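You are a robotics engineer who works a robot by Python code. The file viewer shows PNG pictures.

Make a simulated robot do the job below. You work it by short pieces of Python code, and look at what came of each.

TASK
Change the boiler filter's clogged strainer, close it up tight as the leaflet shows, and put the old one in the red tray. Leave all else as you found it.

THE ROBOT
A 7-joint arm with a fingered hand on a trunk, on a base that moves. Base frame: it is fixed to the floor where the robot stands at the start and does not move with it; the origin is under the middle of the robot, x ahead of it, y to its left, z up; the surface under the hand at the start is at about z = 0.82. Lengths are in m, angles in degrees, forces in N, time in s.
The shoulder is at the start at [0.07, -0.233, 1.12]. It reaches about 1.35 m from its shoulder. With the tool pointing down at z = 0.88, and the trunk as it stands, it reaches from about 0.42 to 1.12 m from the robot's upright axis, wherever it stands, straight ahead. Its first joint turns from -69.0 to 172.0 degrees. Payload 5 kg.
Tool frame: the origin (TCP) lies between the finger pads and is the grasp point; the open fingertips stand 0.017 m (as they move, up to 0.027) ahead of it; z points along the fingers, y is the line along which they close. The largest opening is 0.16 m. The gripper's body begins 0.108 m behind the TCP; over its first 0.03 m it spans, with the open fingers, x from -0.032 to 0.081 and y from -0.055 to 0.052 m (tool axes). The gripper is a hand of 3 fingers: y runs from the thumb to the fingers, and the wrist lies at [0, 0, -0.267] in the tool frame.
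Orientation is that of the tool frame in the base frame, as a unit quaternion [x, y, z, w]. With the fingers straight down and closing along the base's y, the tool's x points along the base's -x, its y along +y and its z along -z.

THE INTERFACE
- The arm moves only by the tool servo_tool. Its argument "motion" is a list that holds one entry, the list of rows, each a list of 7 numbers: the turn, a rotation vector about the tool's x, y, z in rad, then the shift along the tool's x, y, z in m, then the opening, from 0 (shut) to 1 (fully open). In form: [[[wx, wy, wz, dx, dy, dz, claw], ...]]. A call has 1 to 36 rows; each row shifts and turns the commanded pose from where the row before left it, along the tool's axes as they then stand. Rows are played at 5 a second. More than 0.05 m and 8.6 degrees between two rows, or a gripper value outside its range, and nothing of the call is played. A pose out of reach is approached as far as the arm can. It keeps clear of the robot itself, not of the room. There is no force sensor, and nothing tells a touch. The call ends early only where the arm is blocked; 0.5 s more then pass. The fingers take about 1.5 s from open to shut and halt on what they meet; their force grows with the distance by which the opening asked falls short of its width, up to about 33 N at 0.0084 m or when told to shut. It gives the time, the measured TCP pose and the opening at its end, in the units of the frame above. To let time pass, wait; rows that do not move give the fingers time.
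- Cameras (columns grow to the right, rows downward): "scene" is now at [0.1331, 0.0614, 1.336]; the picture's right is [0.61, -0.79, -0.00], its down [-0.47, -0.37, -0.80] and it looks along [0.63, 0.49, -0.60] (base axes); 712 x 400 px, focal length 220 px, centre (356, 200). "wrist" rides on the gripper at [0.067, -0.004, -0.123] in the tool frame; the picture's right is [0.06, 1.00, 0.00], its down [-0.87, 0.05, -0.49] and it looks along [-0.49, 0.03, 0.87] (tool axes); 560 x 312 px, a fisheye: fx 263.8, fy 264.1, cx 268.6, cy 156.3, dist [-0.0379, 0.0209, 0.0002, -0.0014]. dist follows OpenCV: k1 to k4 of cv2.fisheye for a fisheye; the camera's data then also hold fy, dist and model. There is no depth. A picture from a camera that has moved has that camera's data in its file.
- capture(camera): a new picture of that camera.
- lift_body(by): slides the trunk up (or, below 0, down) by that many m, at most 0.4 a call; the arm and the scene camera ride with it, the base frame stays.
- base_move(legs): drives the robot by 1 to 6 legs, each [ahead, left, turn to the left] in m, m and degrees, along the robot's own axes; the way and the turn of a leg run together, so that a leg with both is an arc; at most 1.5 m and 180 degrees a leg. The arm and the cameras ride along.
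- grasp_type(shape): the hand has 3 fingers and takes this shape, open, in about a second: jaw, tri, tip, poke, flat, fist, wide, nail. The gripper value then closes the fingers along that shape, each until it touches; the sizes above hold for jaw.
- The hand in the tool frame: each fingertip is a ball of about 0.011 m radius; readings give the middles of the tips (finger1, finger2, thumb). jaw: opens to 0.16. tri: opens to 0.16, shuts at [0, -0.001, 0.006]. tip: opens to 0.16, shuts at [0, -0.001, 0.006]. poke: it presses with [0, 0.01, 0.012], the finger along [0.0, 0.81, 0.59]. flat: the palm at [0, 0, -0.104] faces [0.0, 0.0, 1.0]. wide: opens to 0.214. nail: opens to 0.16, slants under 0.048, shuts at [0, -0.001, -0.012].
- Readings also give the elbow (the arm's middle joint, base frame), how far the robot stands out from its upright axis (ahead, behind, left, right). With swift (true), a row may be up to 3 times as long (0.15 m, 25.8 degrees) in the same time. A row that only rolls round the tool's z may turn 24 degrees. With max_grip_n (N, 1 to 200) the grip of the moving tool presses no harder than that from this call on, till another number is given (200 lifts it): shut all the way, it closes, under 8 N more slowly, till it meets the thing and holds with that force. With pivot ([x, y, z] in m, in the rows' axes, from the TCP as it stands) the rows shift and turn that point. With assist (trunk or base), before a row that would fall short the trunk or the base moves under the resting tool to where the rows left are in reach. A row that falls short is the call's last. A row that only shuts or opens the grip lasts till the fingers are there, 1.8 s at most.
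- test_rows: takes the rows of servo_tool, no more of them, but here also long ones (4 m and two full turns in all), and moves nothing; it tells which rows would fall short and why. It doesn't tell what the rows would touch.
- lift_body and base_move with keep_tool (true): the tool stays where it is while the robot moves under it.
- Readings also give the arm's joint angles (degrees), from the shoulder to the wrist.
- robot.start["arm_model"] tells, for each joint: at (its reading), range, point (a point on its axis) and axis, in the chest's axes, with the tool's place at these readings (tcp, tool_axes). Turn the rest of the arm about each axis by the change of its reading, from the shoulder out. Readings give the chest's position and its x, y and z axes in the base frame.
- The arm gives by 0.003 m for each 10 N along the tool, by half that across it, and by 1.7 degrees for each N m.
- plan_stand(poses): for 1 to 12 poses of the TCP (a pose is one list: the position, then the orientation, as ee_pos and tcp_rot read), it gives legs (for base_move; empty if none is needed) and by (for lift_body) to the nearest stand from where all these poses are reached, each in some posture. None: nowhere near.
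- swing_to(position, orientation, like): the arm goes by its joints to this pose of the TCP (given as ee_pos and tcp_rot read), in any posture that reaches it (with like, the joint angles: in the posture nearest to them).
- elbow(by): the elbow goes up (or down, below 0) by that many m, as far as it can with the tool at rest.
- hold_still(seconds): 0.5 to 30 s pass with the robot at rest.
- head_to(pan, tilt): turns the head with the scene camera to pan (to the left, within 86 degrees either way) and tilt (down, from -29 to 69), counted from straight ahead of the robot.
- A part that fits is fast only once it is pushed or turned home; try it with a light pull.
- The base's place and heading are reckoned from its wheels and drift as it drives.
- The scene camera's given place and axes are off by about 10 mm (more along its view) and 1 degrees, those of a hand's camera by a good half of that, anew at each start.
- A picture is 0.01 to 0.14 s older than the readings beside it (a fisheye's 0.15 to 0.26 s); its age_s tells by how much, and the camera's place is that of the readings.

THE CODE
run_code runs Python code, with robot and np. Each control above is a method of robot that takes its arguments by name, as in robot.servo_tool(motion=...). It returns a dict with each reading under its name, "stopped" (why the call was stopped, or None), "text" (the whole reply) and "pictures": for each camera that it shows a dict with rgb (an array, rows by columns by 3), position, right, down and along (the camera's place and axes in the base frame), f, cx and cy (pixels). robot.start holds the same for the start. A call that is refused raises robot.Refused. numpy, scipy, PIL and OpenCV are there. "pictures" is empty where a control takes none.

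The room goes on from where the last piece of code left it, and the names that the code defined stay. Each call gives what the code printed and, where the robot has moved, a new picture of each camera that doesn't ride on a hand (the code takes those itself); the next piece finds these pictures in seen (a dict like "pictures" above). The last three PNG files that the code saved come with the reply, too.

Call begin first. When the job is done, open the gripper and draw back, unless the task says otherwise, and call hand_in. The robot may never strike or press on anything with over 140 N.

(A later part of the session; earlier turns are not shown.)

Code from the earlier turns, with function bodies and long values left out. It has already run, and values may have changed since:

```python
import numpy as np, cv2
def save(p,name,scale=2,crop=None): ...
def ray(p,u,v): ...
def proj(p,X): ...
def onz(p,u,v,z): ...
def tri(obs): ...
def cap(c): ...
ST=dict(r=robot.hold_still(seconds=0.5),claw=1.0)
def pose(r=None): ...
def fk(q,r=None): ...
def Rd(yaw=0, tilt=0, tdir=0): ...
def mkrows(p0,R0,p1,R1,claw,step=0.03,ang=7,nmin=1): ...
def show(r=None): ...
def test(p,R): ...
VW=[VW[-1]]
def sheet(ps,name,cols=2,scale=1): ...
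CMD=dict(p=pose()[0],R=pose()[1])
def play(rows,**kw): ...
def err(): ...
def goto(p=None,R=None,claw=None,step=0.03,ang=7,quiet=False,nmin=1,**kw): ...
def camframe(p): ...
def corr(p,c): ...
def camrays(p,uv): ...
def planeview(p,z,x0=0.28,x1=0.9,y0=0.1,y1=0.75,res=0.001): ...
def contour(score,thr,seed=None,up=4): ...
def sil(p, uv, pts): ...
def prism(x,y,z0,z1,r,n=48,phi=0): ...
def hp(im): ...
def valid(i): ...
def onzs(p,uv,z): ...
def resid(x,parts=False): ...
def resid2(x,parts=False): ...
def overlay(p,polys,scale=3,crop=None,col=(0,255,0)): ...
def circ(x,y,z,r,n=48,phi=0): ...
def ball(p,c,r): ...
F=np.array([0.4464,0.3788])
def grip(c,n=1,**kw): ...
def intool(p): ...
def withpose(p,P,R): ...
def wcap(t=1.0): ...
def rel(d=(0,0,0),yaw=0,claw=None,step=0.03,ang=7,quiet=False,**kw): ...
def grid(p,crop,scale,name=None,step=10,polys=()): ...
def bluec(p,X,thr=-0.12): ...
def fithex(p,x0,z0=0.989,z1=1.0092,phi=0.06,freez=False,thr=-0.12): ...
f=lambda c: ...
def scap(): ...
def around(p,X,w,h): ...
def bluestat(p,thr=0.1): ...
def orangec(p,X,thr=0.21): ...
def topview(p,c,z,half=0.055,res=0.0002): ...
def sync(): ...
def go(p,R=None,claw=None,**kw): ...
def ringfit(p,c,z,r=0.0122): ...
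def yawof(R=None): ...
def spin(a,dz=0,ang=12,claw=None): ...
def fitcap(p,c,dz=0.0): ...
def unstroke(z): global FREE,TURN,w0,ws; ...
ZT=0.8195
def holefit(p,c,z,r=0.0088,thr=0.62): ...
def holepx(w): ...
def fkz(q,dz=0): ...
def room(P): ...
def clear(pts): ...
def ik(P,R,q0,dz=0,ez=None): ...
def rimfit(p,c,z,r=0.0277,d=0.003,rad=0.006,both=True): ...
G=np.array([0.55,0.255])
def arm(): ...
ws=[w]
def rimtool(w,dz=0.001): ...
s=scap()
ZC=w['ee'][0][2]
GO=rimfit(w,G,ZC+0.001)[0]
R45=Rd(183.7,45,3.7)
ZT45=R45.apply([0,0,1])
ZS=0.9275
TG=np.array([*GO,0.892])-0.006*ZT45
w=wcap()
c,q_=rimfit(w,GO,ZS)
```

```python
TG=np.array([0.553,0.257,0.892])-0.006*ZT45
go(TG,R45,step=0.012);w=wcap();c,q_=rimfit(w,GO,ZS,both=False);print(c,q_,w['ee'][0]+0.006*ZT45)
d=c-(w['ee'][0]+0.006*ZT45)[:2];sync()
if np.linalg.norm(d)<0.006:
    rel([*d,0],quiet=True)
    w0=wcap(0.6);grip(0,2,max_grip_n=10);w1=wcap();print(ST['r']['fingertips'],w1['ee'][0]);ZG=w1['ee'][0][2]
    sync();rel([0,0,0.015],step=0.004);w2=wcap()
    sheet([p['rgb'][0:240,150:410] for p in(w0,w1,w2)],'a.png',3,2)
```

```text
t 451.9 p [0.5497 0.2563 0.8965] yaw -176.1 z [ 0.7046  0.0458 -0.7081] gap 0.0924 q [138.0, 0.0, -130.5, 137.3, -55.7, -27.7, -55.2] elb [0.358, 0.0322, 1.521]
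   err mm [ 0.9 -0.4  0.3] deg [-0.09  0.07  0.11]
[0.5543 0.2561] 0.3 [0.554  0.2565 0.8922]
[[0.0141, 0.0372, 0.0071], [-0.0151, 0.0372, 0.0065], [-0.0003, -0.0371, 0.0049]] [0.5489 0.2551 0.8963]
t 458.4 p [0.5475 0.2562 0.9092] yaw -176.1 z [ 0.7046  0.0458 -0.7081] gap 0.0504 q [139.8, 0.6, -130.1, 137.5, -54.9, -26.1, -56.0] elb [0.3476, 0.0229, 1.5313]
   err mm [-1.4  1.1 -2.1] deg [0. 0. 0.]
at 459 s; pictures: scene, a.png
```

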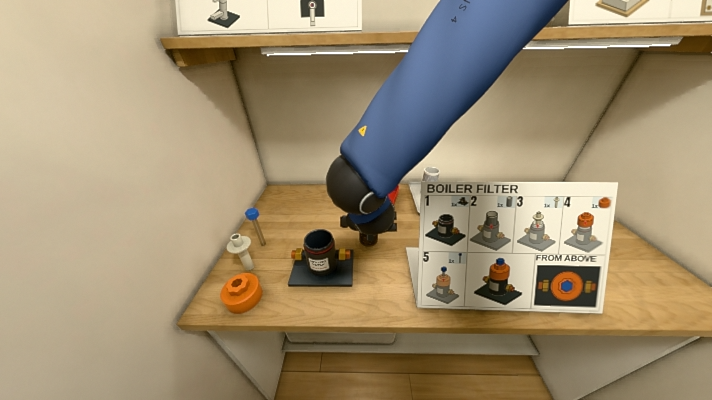

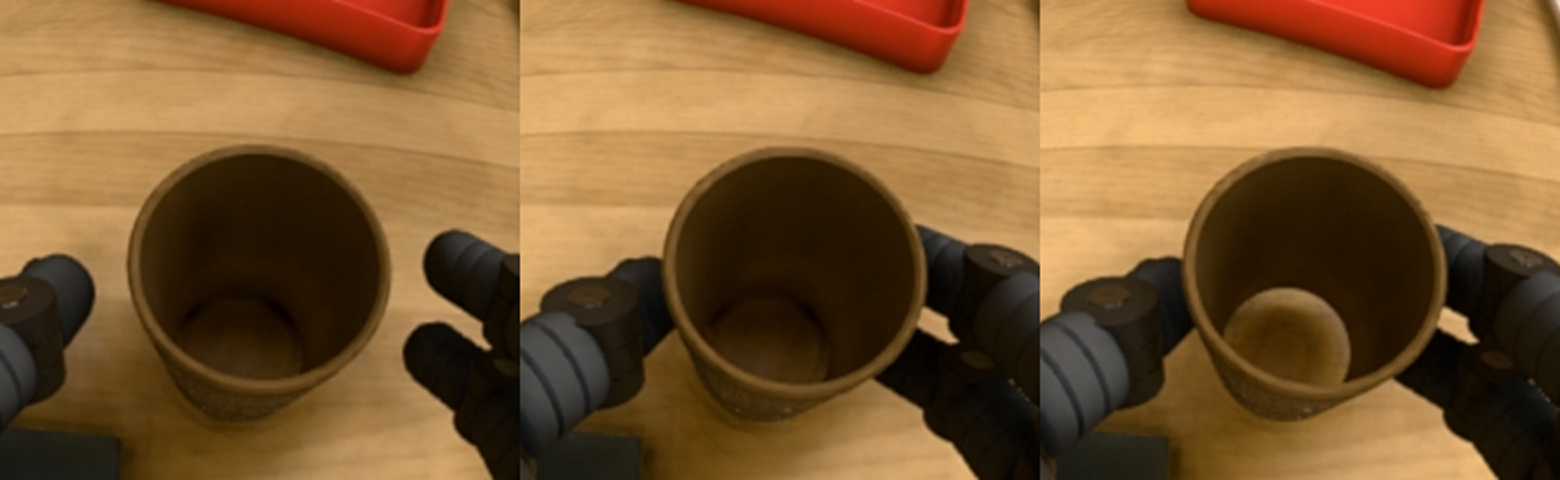

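```python
go([0.60,0.25,0.948],R45,step=0.015);arm()
go([0.68,0.243,0.948],R45,step=0.015);arm()
w=wcap();WRED=w
grid(w,(60,0,500,312),2.5,'a.png',20)
t=np.arange(0,1)
save(planeview(w,0.852,0.68,0.95,0.08,0.40,0.0005)[0][::-1,::-1],'b.png',1.2)
```

```text
t 460.7 p [0.5991 0.2481 0.946 ] yaw -176.7 z [ 0.7096  0.0366 -0.7037] gap 0.0504 q [138.5, 8.1, -127.8, 132.2, -56.6, -22.5, -66.1] elb [0.3529, -0.0471, 1.5246]
   err mm [-0.9 -1.9 -2. ] deg [-0.18 -0.29 -0.55]
   clear {'shelf': 0.23, 'back': 0.35, 'left': 0.393, 'leaf': 0.057}
t 462.5 p [0.6822 0.2437 0.9491] yaw -176.7 z [ 0.7077  0.0492 -0.7048] gap 0.0504 q [132.7, 13.4, -127.3, 123.0, -55.3, -22.5, -79.3] elb [0.3884, -0.1, 1.4775]
   err mm [2.2 0.7 1.1] deg [ 0.37 -0.17 -0.08]
   clear {'shelf': 0.159, 'back': 0.269, 'left': 0.417, 'leaf': 0.05}
at 463 s; pictures: scene, a.png, b.png
```

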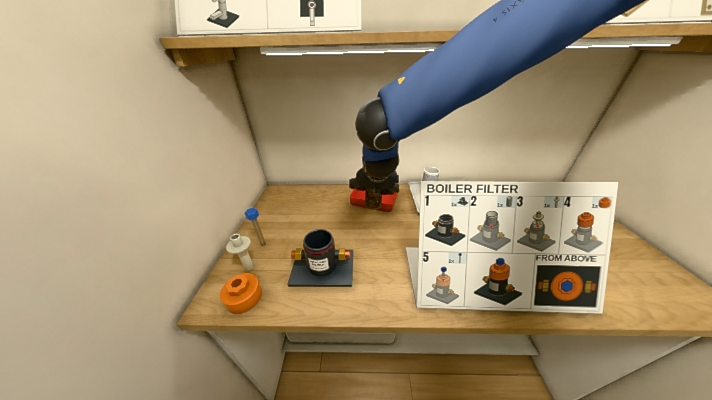

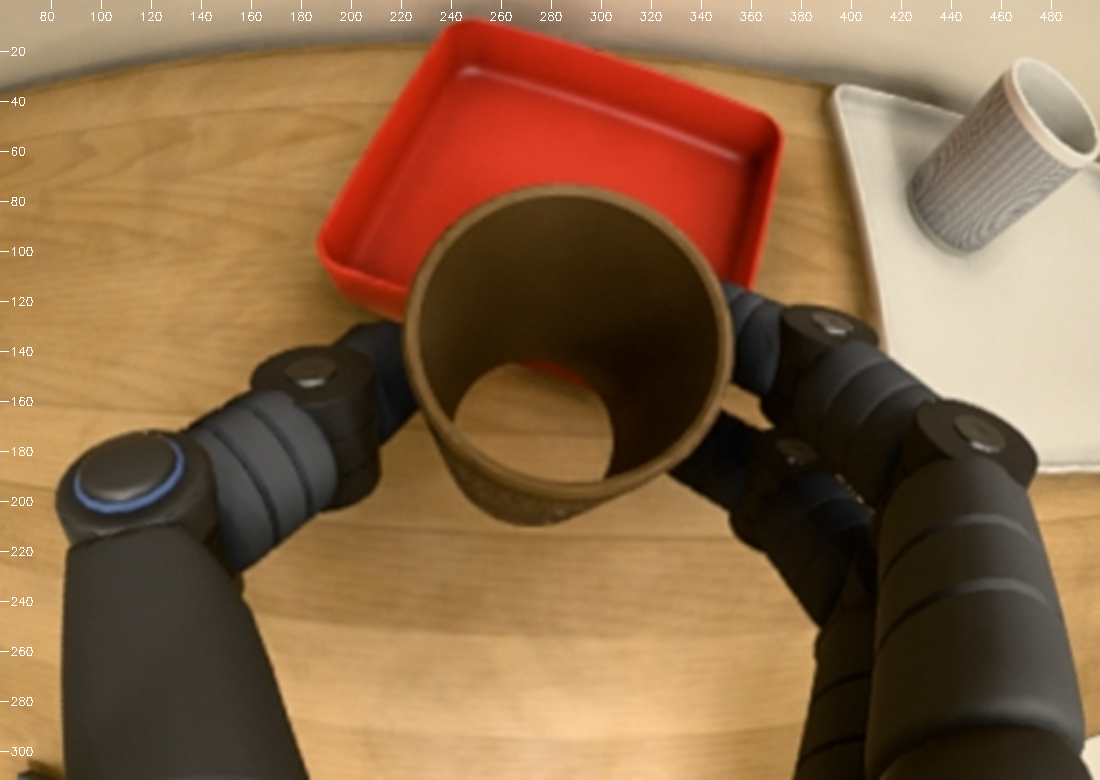

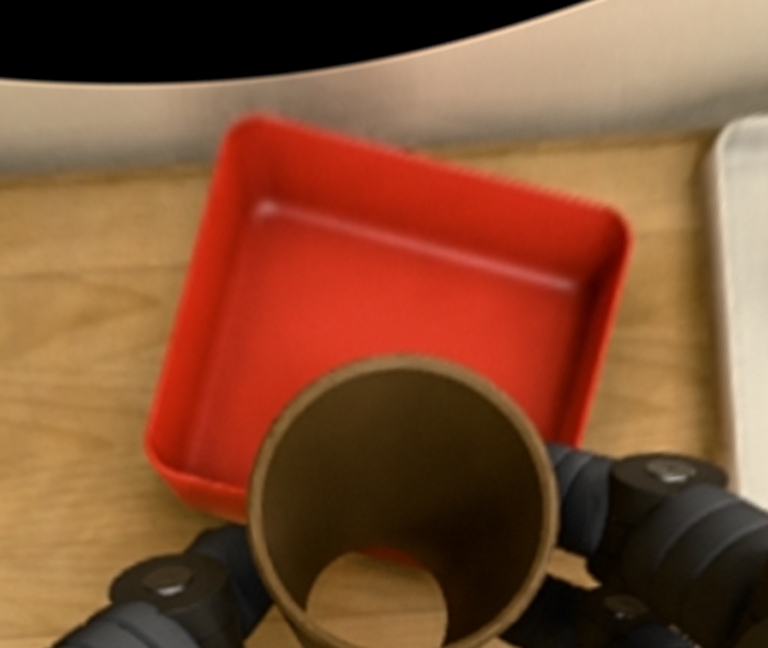

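```python
go([0.75,0.242,0.950],R45,step=0.012);arm()
go([0.803,0.24,0.950],R45,step=0.012);arm()
w=wcap(0.6);save(w,'a.png',2)
go([0.803,0.24,0.911],R45,step=0.008);arm()
grip(0,1,max_grip_n=6);w=wcap(0.6);sync();ws=[w];print(w['ee'][0])
def rimt45(w):
    P,R=w['ee'];z=P[2]+0.0312;c,q_=rimfit(w,P[:2]+[0.004,0],z,both=False);return ((c-P[:2])*1000).round(2),q_
for dz in(-0.006,-0.003,-0.002,-0.002):
    rel([0,0,dz],step=0.0015,quiet=True);w=wcap(0.6);ws.append(w);print(round(CMD['p'][2],4),w['ee'][0],w['raw']['position'][2],rimt45(w))
sheet([p['rgb'][40:240,190:380] for p in ws[1:]],'b.png',4,2.1)
```

```text
t 465.2 p [0.7497 0.2448 0.9492] yaw -176.1 z [ 0.7031  0.0502 -0.7093] gap 0.0504 q [129.2, 15.0, -126.8, 114.7, -53.5, -20.6, -88.5] elb [0.407, -0.1146, 1.4512]
   err mm [-0.3  2.8 -0.8] deg [0.07 0.19 0.3 ]
   clear {'shelf': 0.104, 'back': 0.203, 'left': 0.424, 'leaf': 0.074}
t 466.6 p [0.8018 0.239  0.9513] yaw -176.2 z [ 0.7032  0.0476 -0.7094] gap 0.0504 q [127.0, 15.6, -127.2, 108.1, -51.2, -18.9, -94.8] elb [0.4211, -0.1202, 1.4317]
   err mm [-1.2 -1.   1.3] deg [0.01 0.18 0.15]
   clear {'shelf': 0.066, 'back': 0.15, 'left': 0.437, 'leaf': 0.101}
t 468.7 p [0.8046 0.2399 0.9148] yaw -176.5 z [ 0.708   0.0436 -0.7049] gap 0.0504 q [122.2, 16.1, -125.4, 107.8, -53.0, -23.5, -95.0] elb [0.4415, -0.1242, 1.3956]
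   err mm [ 1.6 -0.1  3.8] deg [ 0.05 -0.18 -0.21]
   clear {'shelf': 0.082, 'back': 0.149, 'left': 0.435, 'leaf': 0.089}
[0.8048 0.24   0.9147]
0.9087 [0.8011 0.2399 0.9082] 1.0404 (array([ 3., -1.]), np.float64(0.3))
0.9057 [0.8018 0.2409 0.9032] 1.0374 (array([ 3., -1.]), np.float64(0.3))
0.9037 [0.8024 0.2406 0.9007] 1.0339 (array([ 3., -1.]), np.float64(0.3))
0.9017 [0.8024 0.2405 0.9005] 1.0337 (array([ 4., -2.]), np.float64(0.3))
at 476 s; pictures: scene, a.png, b.png
```

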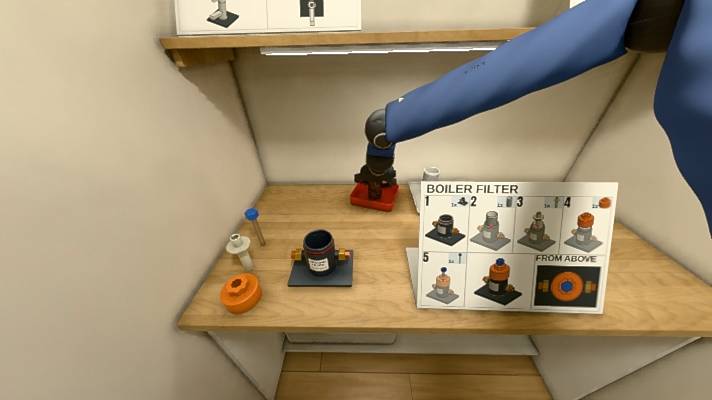

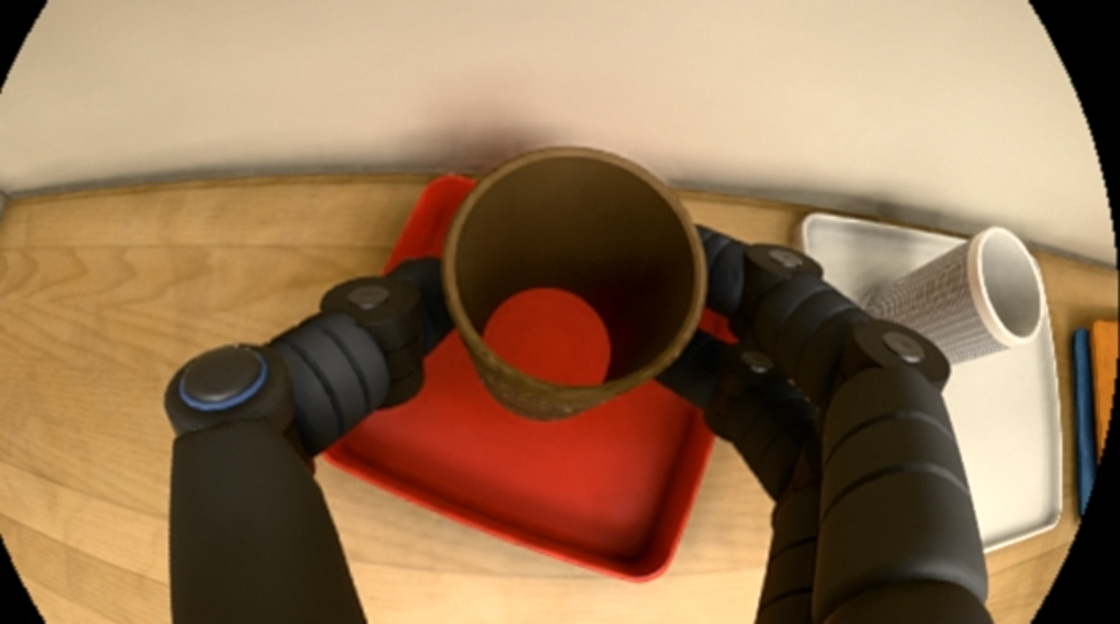

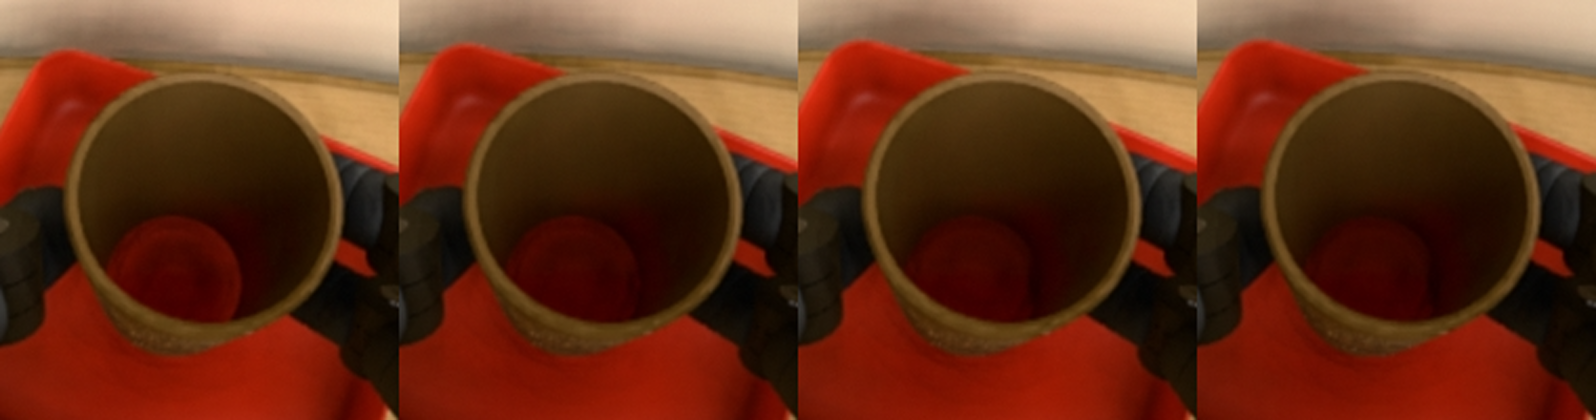

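```python
wq=VW[-6]
play([[0,0,0,0,0,0,c] for c in(0.3,0.35,0.4,0.45,0.5,0.55,0.55)]);w=wcap(0.8)
sync();rel(-0.095*ZT45,step=0.012);arm();w1=wcap();
NT=tri([(WRED,481,45),(wq,503,142.5)]);print(NT)
go([0.735,0.12,0.985],R45,step=0.015);arm()
w2=wcap();print(rimfit(w2,NT[0][:2],0.932,rad=0.012,both=False))
grid(w2,(100,0,560,250),3,'a.png',20,polys=[circ(*NT[0][:2],0.932,0.029),circ(*NT[0][:2],0.824,0.029)])
save(w1,'b.png',2)
```

```text
t 481.3 p [0.7334 0.2348 0.9665] yaw -176.2 z [ 0.7081  0.0389 -0.705 ] gap 0.0875 q [128.3, 17.7, -122.5, 116.7, -58.7, -21.2, -88.1] elb [0.407, -0.1428, 1.4393]
   err mm [-1.3 -0.2 -1. ] deg [0. 0. 0.]
   clear {'shelf': 0.11, 'back': 0.219, 'left': 0.431, 'leaf': 0.068}
(array([0.8488, 0.0177, 0.927 ]), [array([-0.3,  0.1]), array([ 0.4, -0.1])])
t 484.4 p [0.7387 0.1225 0.9853] yaw -176.4 z [ 0.7064  0.0488 -0.7061] gap 0.0875 q [131.1, 30.4, -125.6, 120.4, -55.3, -21.0, -98.6] elb [0.3575, -0.2593, 1.4318]
   err mm [3.7 2.5 0.3] deg [ 0.17 -0.07  0.09]
   clear {'shelf': 0.104, 'back': 0.222, 'left': 0.552, 'leaf': 0.046}
(array([0.8491, 0.0204]), np.float64(0.216))
at 485 s; pictures: scene, a.png, b.png
```

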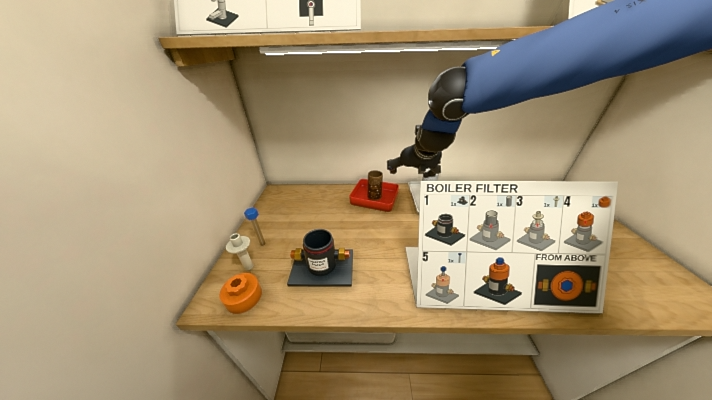

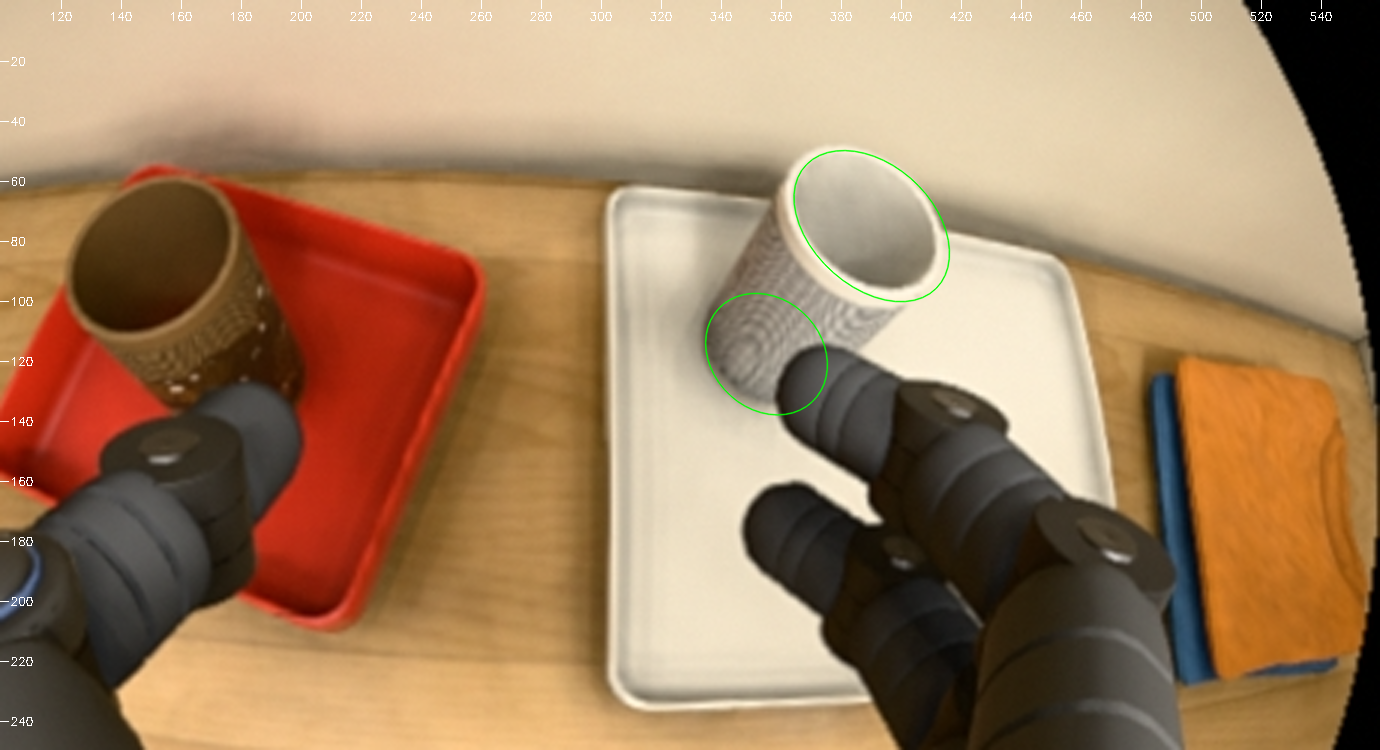

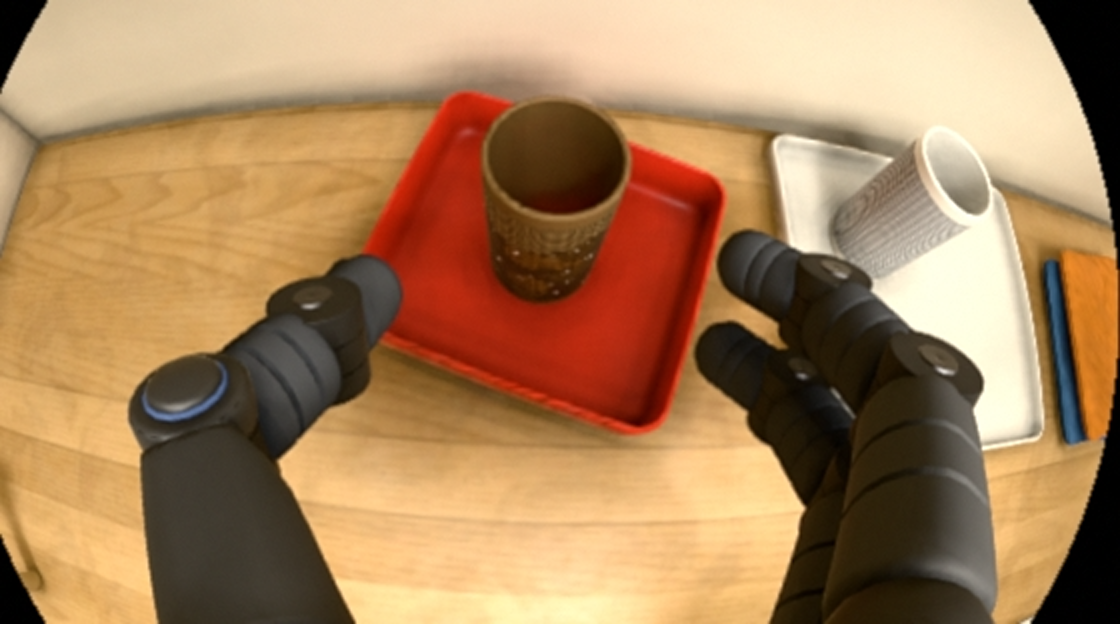

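```python
NP_=np.array([0.849,0.020]);TG=np.array([*NP_,0.896])-0.006*ZT45
go([0.775,0.07,0.985],R45,0.58,step=0.015);arm()
go([0.778,0.016,0.97],R45,step=0.015);arm()
w=wcap();c,q_=rimfit(w,NP_,0.931,rad=0.008,both=False);print(c,q_)
grid(w,(140,0,420,230),4,'a.png',20,polys=[circ(*c,0.931,0.0277),circ(*c,0.823,0.029)])
```

```text
t 487.0 p [0.7722 0.0684 0.9843] yaw -176.3 z [ 0.7065  0.047  -0.7062] gap 0.092 q [128.3, 36.7, -124.0, 116.8, -54.6, -20.7, -108.2] elb [0.3503, -0.309, 1.3922]
   err mm [-2.8 -1.6 -0.7] deg [ 0.06 -0.07  0.05]
   clear {'shelf': 0.078, 'back': 0.191, 'left': 0.61, 'leaf': 0.067}
t 488.8 p [0.7781 0.016  0.9708] yaw -176.5 z [ 0.7065  0.0462 -0.7062] gap 0.092 q [127.4, 42.2, -125.2, 116.7, -52.5, -21.5, -114.3] elb [0.3272, -0.3539, 1.3666]
   err mm [0.1 0.  0.8] deg [ 0.11 -0.07 -0.06]
   clear {'shelf': 0.085, 'back': 0.189, 'left': 0.618, 'leaf': 0.058}
[0.8478 0.021 ] 0.267
at 490 s; pictures: scene, a.png
```

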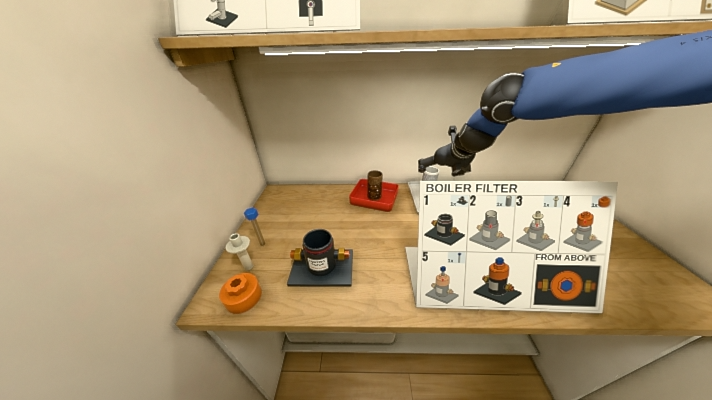

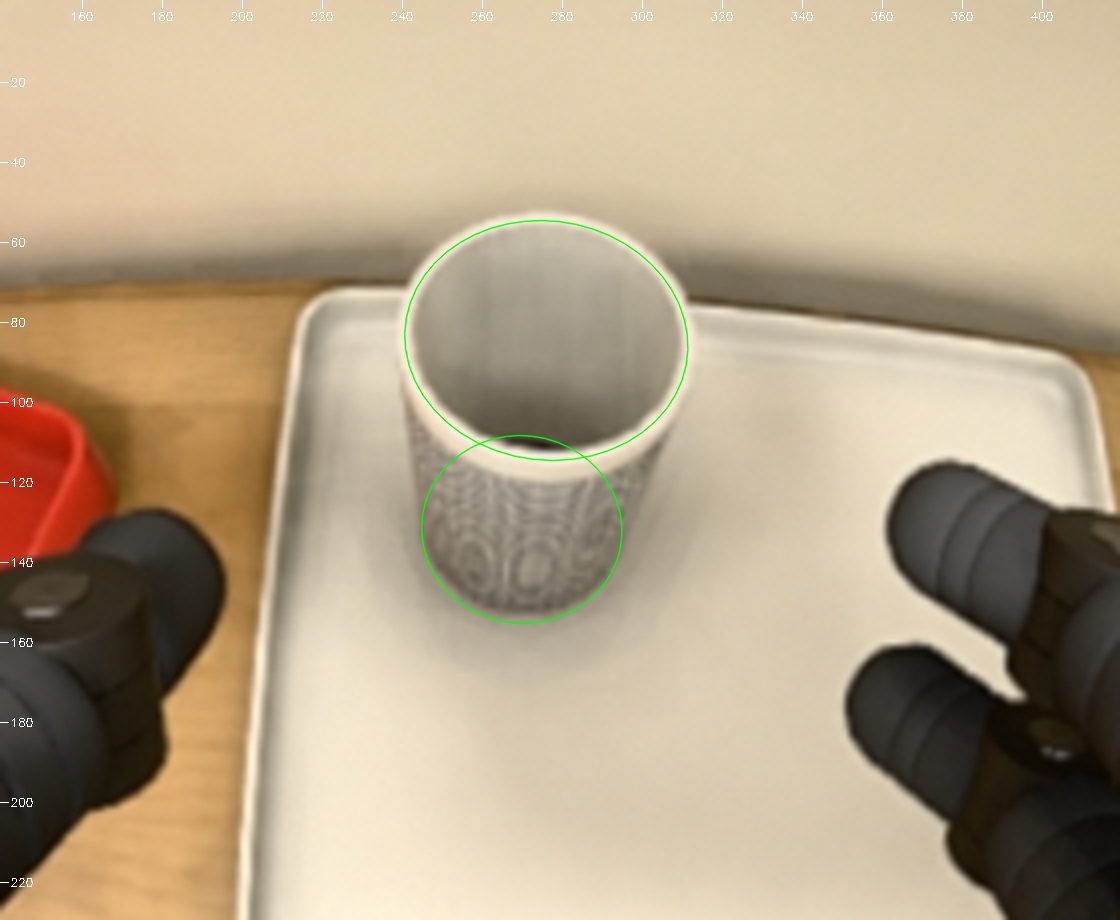

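```python
TG=np.array([*c,0.896])-0.006*ZT45
go(TG,R45,step=0.012);arm();w=wcap();c2,q_=rimfit(w,c,0.931,both=False);print(c2,q_,w['ee'][0]+0.006*ZT45)
d=c2-(w['ee'][0]+0.006*ZT45)[:2];sync()
if np.linalg.norm(d)<0.006:
    rel([*d,0],quiet=True)
    w0=wcap(0.6);grip(0,2,max_grip_n=10);w1=wcap();print(ST['r']['fingertips'],w1['ee'][0]);ZG=w1['ee'][0][2]
    sync();rel([0,0,0.02],step=0.004);w2=wcap();arm()
    sheet([p['rgb'][0:240,150:410] for p in(w0,w1,w2)],'a.png',3,2)
```

```text
t 492.1 p [0.8434 0.0211 0.8999] yaw -176.5 z [ 0.7047  0.0461 -0.708 ] gap 0.092 q [117.6, 40.1, -123.1, 108.0, -47.8, -24.2, -121.0] elb [0.3738, -0.3359, 1.306]
   err mm [-0.2  0.3 -0.3] deg [ 0.1   0.08 -0.06]
   clear {'shelf': 0.098, 'back': 0.123, 'left': 0.618, 'leaf': 0.072}
[0.8486 0.0208] 0.279 [0.8475 0.0214 0.8957]
[[0.0149, 0.0364, 0.0063], [-0.015, 0.0367, 0.0065], [0.0003, -0.0369, 0.0047]] [0.8444 0.02   0.9008]
t 499.0 p [0.8447 0.0204 0.9212] yaw -176.5 z [ 0.7047  0.0461 -0.708 ] gap 0.0509 q [118.9, 40.3, -122.3, 107.7, -49.1, -22.8, -120.9] elb [0.371, -0.3381, 1.3192]
   err mm [0.3 0.4 0.4] deg [0.11 0.   0.04]
   clear {'shelf': 0.081, 'back': 0.121, 'left': 0.618, 'leaf': 0.088}
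at 500 s; pictures: scene, a.png
```

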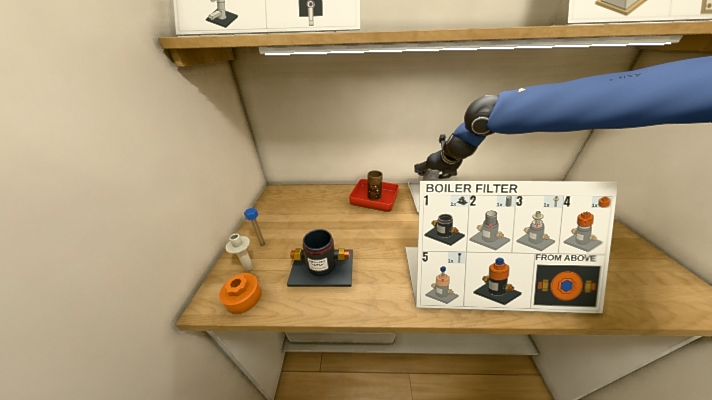

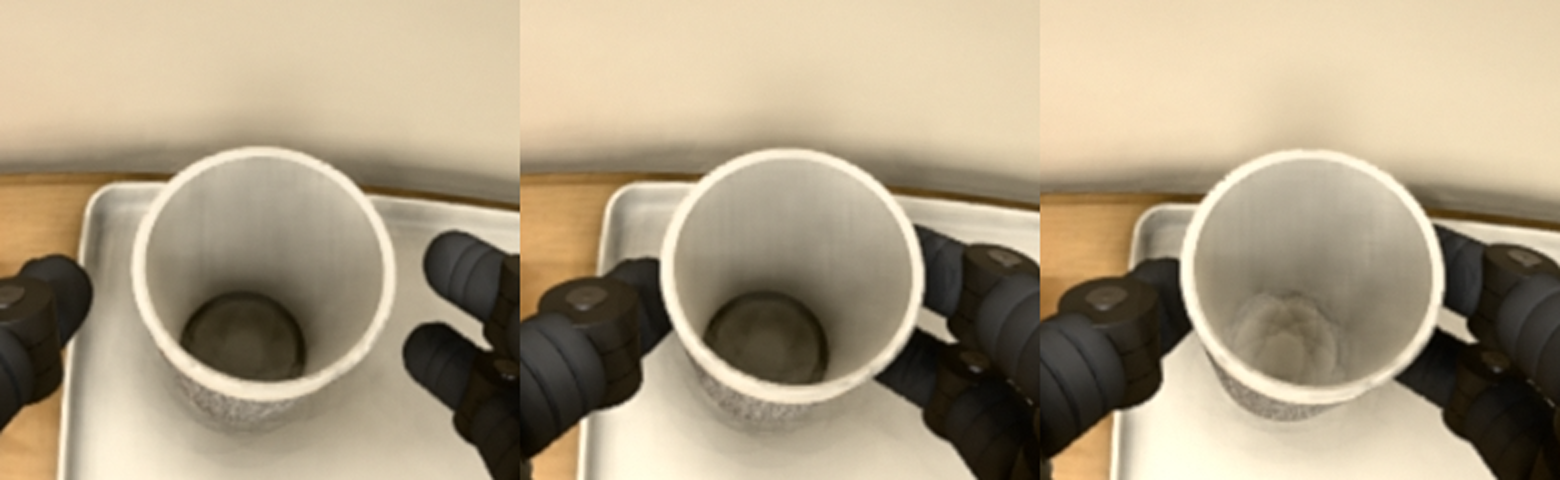

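```python
for P in([0.785,0.02,0.975],[0.745,0.12,0.99],[0.69,0.235,0.975],[0.60,0.258,0.955],[0.547,0.257,0.93],[0.547,0.257,0.908]):
    go(P,R45,step=0.014);arm()
grip(0,1,max_grip_n=6);w=wcap(0.6);sync();ws=[w];print(w['ee'][0])
dz0=0.900-w['ee'][0][2]
for dz in(dz0,-0.002,-0.002,-0.002):
    rel([0,0,dz],step=0.0015,quiet=True);w=wcap(0.6);ws.append(w);print(round(CMD['p'][2],4),w['ee'][0],w['raw']['position'][2],rimt45(w))
sheet([p['rgb'][40:240,190:380] for p in ws[1:]],'b.png',4,2.1)
```

```text
t 501.8 p [0.7853 0.0186 0.9765] yaw -176.5 z [ 0.7047  0.0461 -0.708 ] gap 0.0511 q [124.7, 43.0, -120.9, 115.4, -55.1, -21.5, -115.5] elb [0.3317, -0.3578, 1.349]
   err mm [ 0.3 -1.4  1.5] deg [ 0.1   0.08 -0.06]
   clear {'shelf': 0.073, 'back': 0.181, 'left': 0.618, 'leaf': 0.07}
t 504.1 p [0.7454 0.1211 0.9885] yaw -175.7 z [ 0.7046  0.0455 -0.7082] gap 0.0511 q [126.0, 33.1, -118.2, 119.0, -61.0, -21.9, -101.6] elb [0.3744, -0.2788, 1.3897]
   err mm [ 0.4  1.1 -1.5] deg [-0.28  0.07  0.28]
   clear {'shelf': 0.094, 'back': 0.215, 'left': 0.555, 'leaf': 0.055}
t 506.5 p [0.6897 0.2329 0.9741] yaw -176.4 z [ 0.7037  0.038  -0.7095] gap 0.0511 q [125.8, 20.3, -115.4, 121.5, -67.0, -22.4, -84.5] elb [0.4118, -0.1655, 1.4204]
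   err mm [-0.3 -2.1 -0.9] deg [-0.28  0.17 -0.34]
   clear {'shelf': 0.142, 'back': 0.262, 'left': 0.426, 'leaf': 0.054}
t 508.4 p [0.6004 0.2594 0.9534] yaw -176.3 z [ 0.7048  0.0533 -0.7074] gap 0.0511 q [127.7, 14.7, -114.5, 131.0, -71.3, -23.8, -69.2] elb [0.4143, -0.1078, 1.4425]
   err mm [ 0.4  1.4 -1.6] deg [0.33 0.04 0.29]
   clear {'shelf': 0.194, 'back': 0.349, 'left': 0.389, 'leaf': 0.065}
t 510.6 p [0.547  0.2572 0.9327] yaw -176.4 z [ 0.7069  0.0381 -0.7063] gap 0.0511 q [130.9, 8.8, -117.6, 137.2, -71.2, -24.8, -57.5] elb [0.4025, -0.0497, 1.4733]
   err mm [0.  0.2 2.7] deg [-0.27 -0.08 -0.34]
   clear {'shelf': 0.203, 'back': 0.403, 'left': 0.376, 'leaf': 0.068}
t 511.9 p [0.5485 0.2567 0.9059] yaw -176.5 z [ 0.7044  0.0524 -0.7079] gap 0.0511 q [128.9, 8.2, -119.5, 137.3, -70.4, -28.0, -56.9] elb [0.4152, -0.0473, 1.4578]
   err mm [ 1.5 -0.3 -2.1] deg [0.38 0.09 0.18]
   clear {'shelf': 0.189, 'back': 0.402, 'left': 0.379, 'leaf': 0.064}
[0.5484 0.2567 0.906 ]
0.9 [0.5475 0.2557 0.9016] 1.0351 (array([ 3., -1.]), np.float64(0.3))
0.898 [0.5486 0.2566 0.8987] 1.0326 (array([ 3., -1.]), np.float64(0.3))
0.896 [0.5485 0.2571 0.8966] 1.0299 (array([ 4., -1.]), np.float64(0.3))
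0.894 [0.548  0.257  0.8956] 1.0301 (array([ 4., -1.]), np.float64(0.3))
at 519 s; pictures: scene, b.png
```

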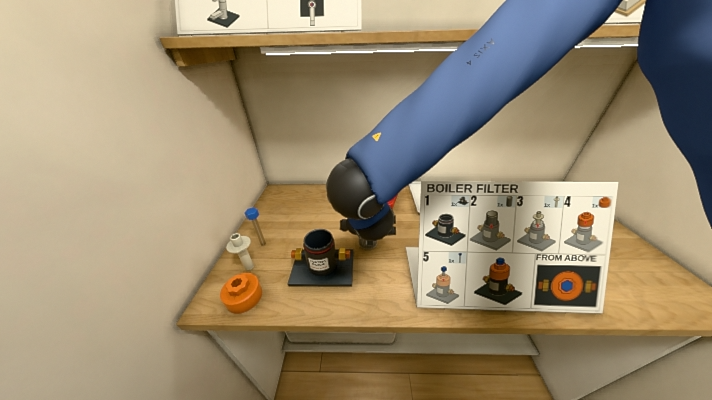

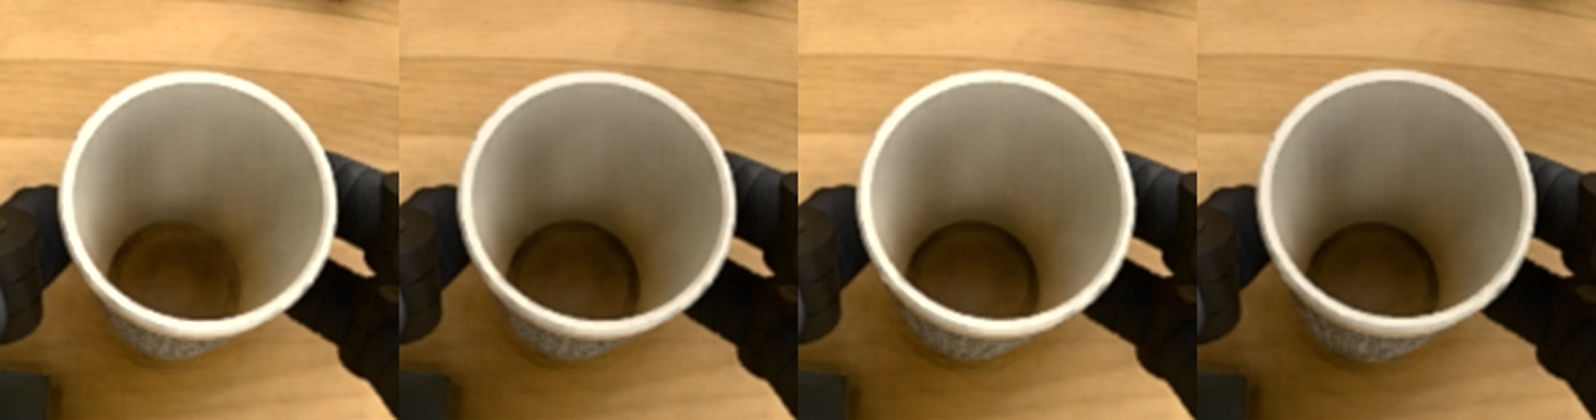

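```python
rel([0,0,0.001],quiet=True)
play([[0,0,0,0,0,0,c] for c in(0.3,0.35,0.4,0.45,0.5,0.55,0.55)]);w=wcap(0.8);GN=rimfit(w,[0.552,0.257],ZS,both=False)[0];print(GN)
sync();rel([-0.025,0,0.045],step=0.012);rel([0,0,0.05],step=0.015);arm()
go([0.49,0.30,1.01],Rd(183.7),ang=5);arm()
spin(-180,ang=12)
go([F[0]+0.045,F[1],1.0],Rd(3.7));wE=wcap()
grid(wE,(180,0,380,170),5,'b.png',20,polys=[circ(*F,0.938,0.037),circ(*F,0.938,0.034)])
go([*GN,0.985],Rd(3.7),step=0.02);arm()
w=wcap();c,q_=rimfit(w,GN,ZS,both=False);print(c,q_,w['ee'][0])
grid(w,(160,20,400,230),4,'a.png',20,polys=[circ(*c,ZS,0.0277)])
```

```text
[0.551 0.256]
t 524.3 p [0.5219 0.2575 0.9406] yaw -176.5 z [ 0.7044  0.0524 -0.7079] gap 0.087 q [132.8, 8.2, -116.3, 140.0, -71.5, -23.4, -54.2] elb [0.3927, -0.0461, 1.4906]
   err mm [-1.1  0.7 -0.1] deg [-0. -0. -0.]
t 525.6 p [0.522  0.2571 0.9927] yaw -176.5 z [ 0.7044  0.0524 -0.7079] gap 0.087 q [137.0, 11.3, -112.9, 139.4, -71.0, -17.3, -57.9] elb [0.3601, -0.0751, 1.5172]
   err mm [-1.   0.3  2. ] deg [-0. -0. -0.]
   clear {'shelf': 0.249, 'back': 0.429, 'left': 0.384, 'leaf': 0.075}
t 527.9 p [0.4913 0.3005 1.0105] yaw -176.0 z [ 0.0061 -0.0038 -1.    ] gap 0.087 q [131.9, 15.2, -107.9, 115.6, -66.7, 33.2, -83.0] elb [0.3846, -0.1134, 1.4793]
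   err mm [1.3 0.5 0.5] deg [-0.22 -0.35  0.31]
   clear {'shelf': 0.116, 'back': 0.383, 'left': 0.359, 'leaf': 0.118}
t 532.9 p [0.4916 0.377  1.0003] yaw 3.9 z [ 0.0021 -0.0019 -1.    ] gap 0.0874 q [128.3, 8.1, -104.3, 109.9, -68.7, 32.3, 99.3] elb [0.4149, -0.0413, 1.4585]
   err mm [ 0.2 -1.8  0.3] deg [-0.11 -0.12  0.2 ]
t 535.8 p [0.5489 0.2584 0.9839] yaw 4.0 z [-0.0001  0.004  -1.    ] gap 0.0874 q [128.1, 18.3, -110.5, 111.6, -69.3, 30.4, 88.4] elb [0.4046, -0.143, 1.4444]
   err mm [-2.1  2.4 -1.1] deg [0.23 0.01 0.31]
   clear {'shelf': 0.074, 'back': 0.326, 'left': 0.398, 'leaf': 0.078}
[0.5507 0.2565] 0.299 [0.5488 0.2585 0.984 ]
at 537 s; pictures: scene, b.png, a.png
```

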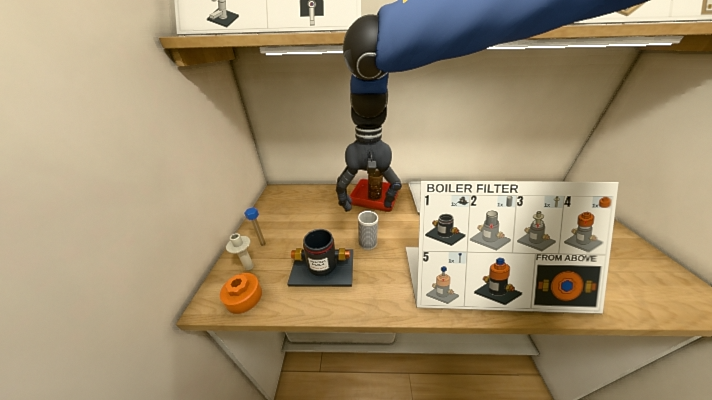

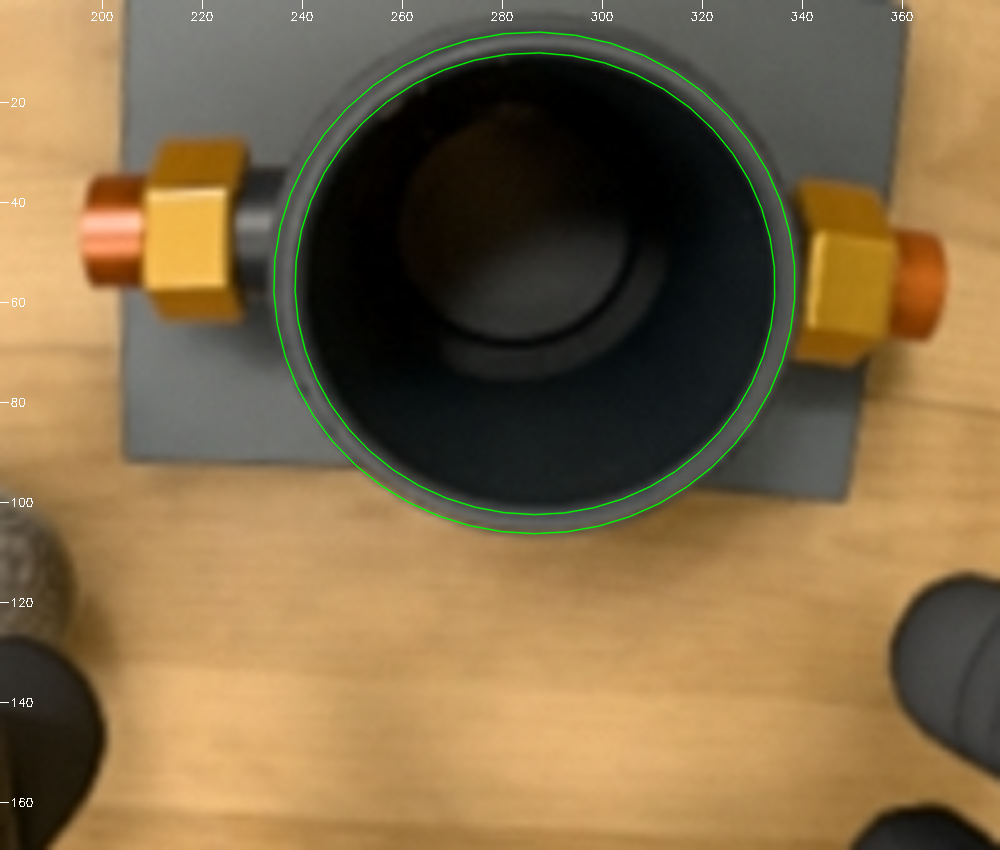

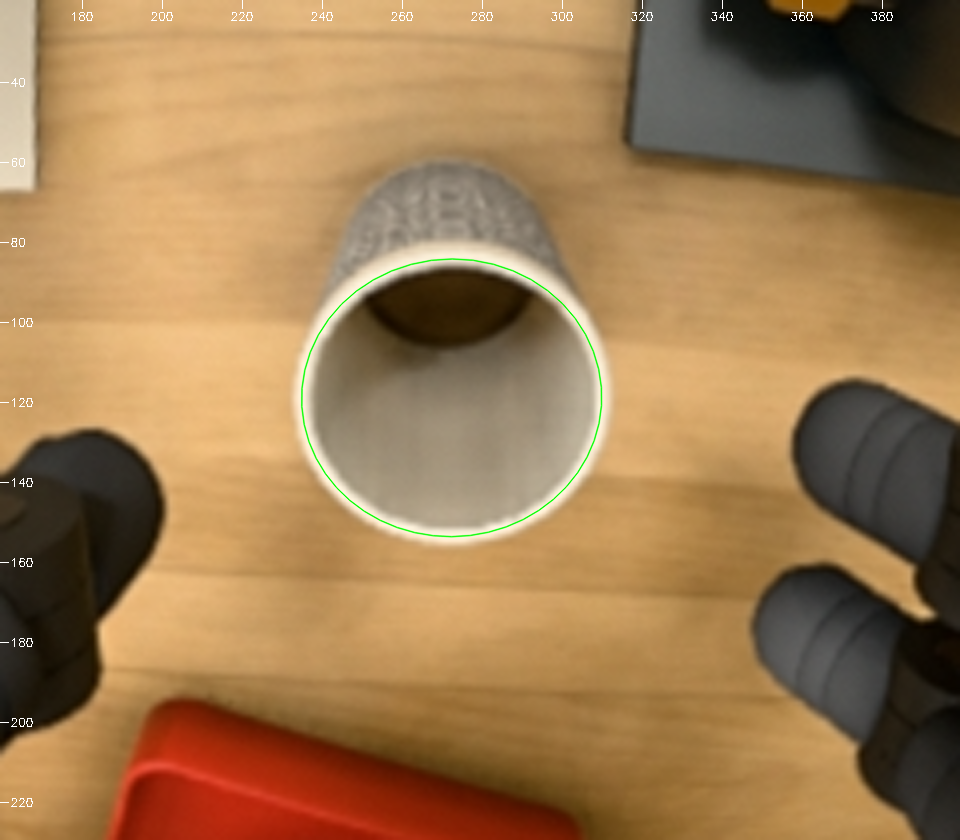

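```python
sync();rel([*(c-w['ee'][0][:2]),0.927-w['ee'][0][2]],step=0.012)
w0=wcap();c,q_=rimfit(w0,c,ZS,both=False);print(c,q_,w0['ee'][0],w0['raw']['position'])
sync();rel([*(c-w0['ee'][0][:2]+[-0.0005,-0.0005]),0.927-w0['ee'][0][2]],quiet=True)
grip(0,2,max_grip_n=10);w1=wcap();print(ST['r']['fingertips'],w1['ee'][0],w1['raw']['position']);ZG=w1['ee'][0][2]
sync();rel([0,0,0.02],step=0.004);w2=wcap(0.6)
go([0.535,0.265,1.07],Rd(3.7),step=0.015);arm()
go([*F,1.062],Rd(3.7),step=0.015)
robot.head_to(pan=20,tilt=32)
w=wcap();s=scap();P=w['ee'][0];zt=P[2]+ZS-ZG;c,q_=rimfit(w,P[:2],zt,both=False);print(c,q_,P,zt)
grid(s,around(s,[*F,0.98],45,60),8,'b.png',polys=[circ(*c,zt,0.029),circ(*c,zt-0.108,0.029),circ(*F,0.938,0.035)])
grid(w,(200,40,360,210),6,'a.png',20,polys=[circ(*c,zt-0.108,0.029),circ(*F,0.938,0.0328)])
```

```text
t 538.8 p [0.5518 0.2557 0.9275] yaw 4.0 z [-0.0021  0.0019 -1.    ] gap 0.0874 q [124.2, 18.2, -112.4, 112.9, -67.4, 25.6, 89.5] elb [0.4281, -0.1403, 1.4142]
   err mm [ 1.1 -0.8  0.5] deg [-0.    0.11  0.  ]
[0.5519 0.2576] 0.294 [0.5518 0.2557 0.9275] [0.485  0.2449 1.0485]
[[0.0154, 0.0369, 0.0069], [-0.0153, 0.0352, 0.0065], [0.0005, -0.0355, 0.0038]] [0.5506 0.2541 0.9264] [0.4865 0.246  1.0497]
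t 544.9 p [0.5509 0.2559 0.945 ] yaw 4.0 z [-0.0021  0.0019 -1.    ] gap 0.0506 q [125.7, 18.2, -112.1, 112.4, -67.7, 27.3, 89.1] elb [0.4177, -0.1437, 1.427]
   err mm [ 0.3  1.8 -1.4] deg [0. 0. 0.]
t 547.7 p [0.5332 0.2672 1.0709] yaw 3.4 z [-0.0018 -0.0061 -1.    ] gap 0.0503 q [136.6, 16.8, -111.5, 109.4, -68.9, 39.5, 88.0] elb [0.3535, -0.1263, 1.5085]
   err mm [-1.8  2.2  0.9] deg [-0.35  0.1  -0.26]
   clear {'shelf': 0.067, 'back': 0.341, 'left': 0.384, 'leaf': 0.115}
t 550.2 p [0.4511 0.3783 1.064 ] yaw 3.6 z [-0.0022  0.0059 -1.    ] gap 0.0503 q [135.4, 8.8, -103.0, 111.9, -66.2, 39.2, 102.9] elb [0.3631, -0.0478, 1.5114]
   err mm [ 4.7 -0.5  2. ] deg [ 0.34  0.13 -0.15]
[0.4506 0.3794] 0.277 [0.4511 0.3782 1.064 ] 1.0651000000000002
at 552 s; pictures: scene, b.png, a.png
```

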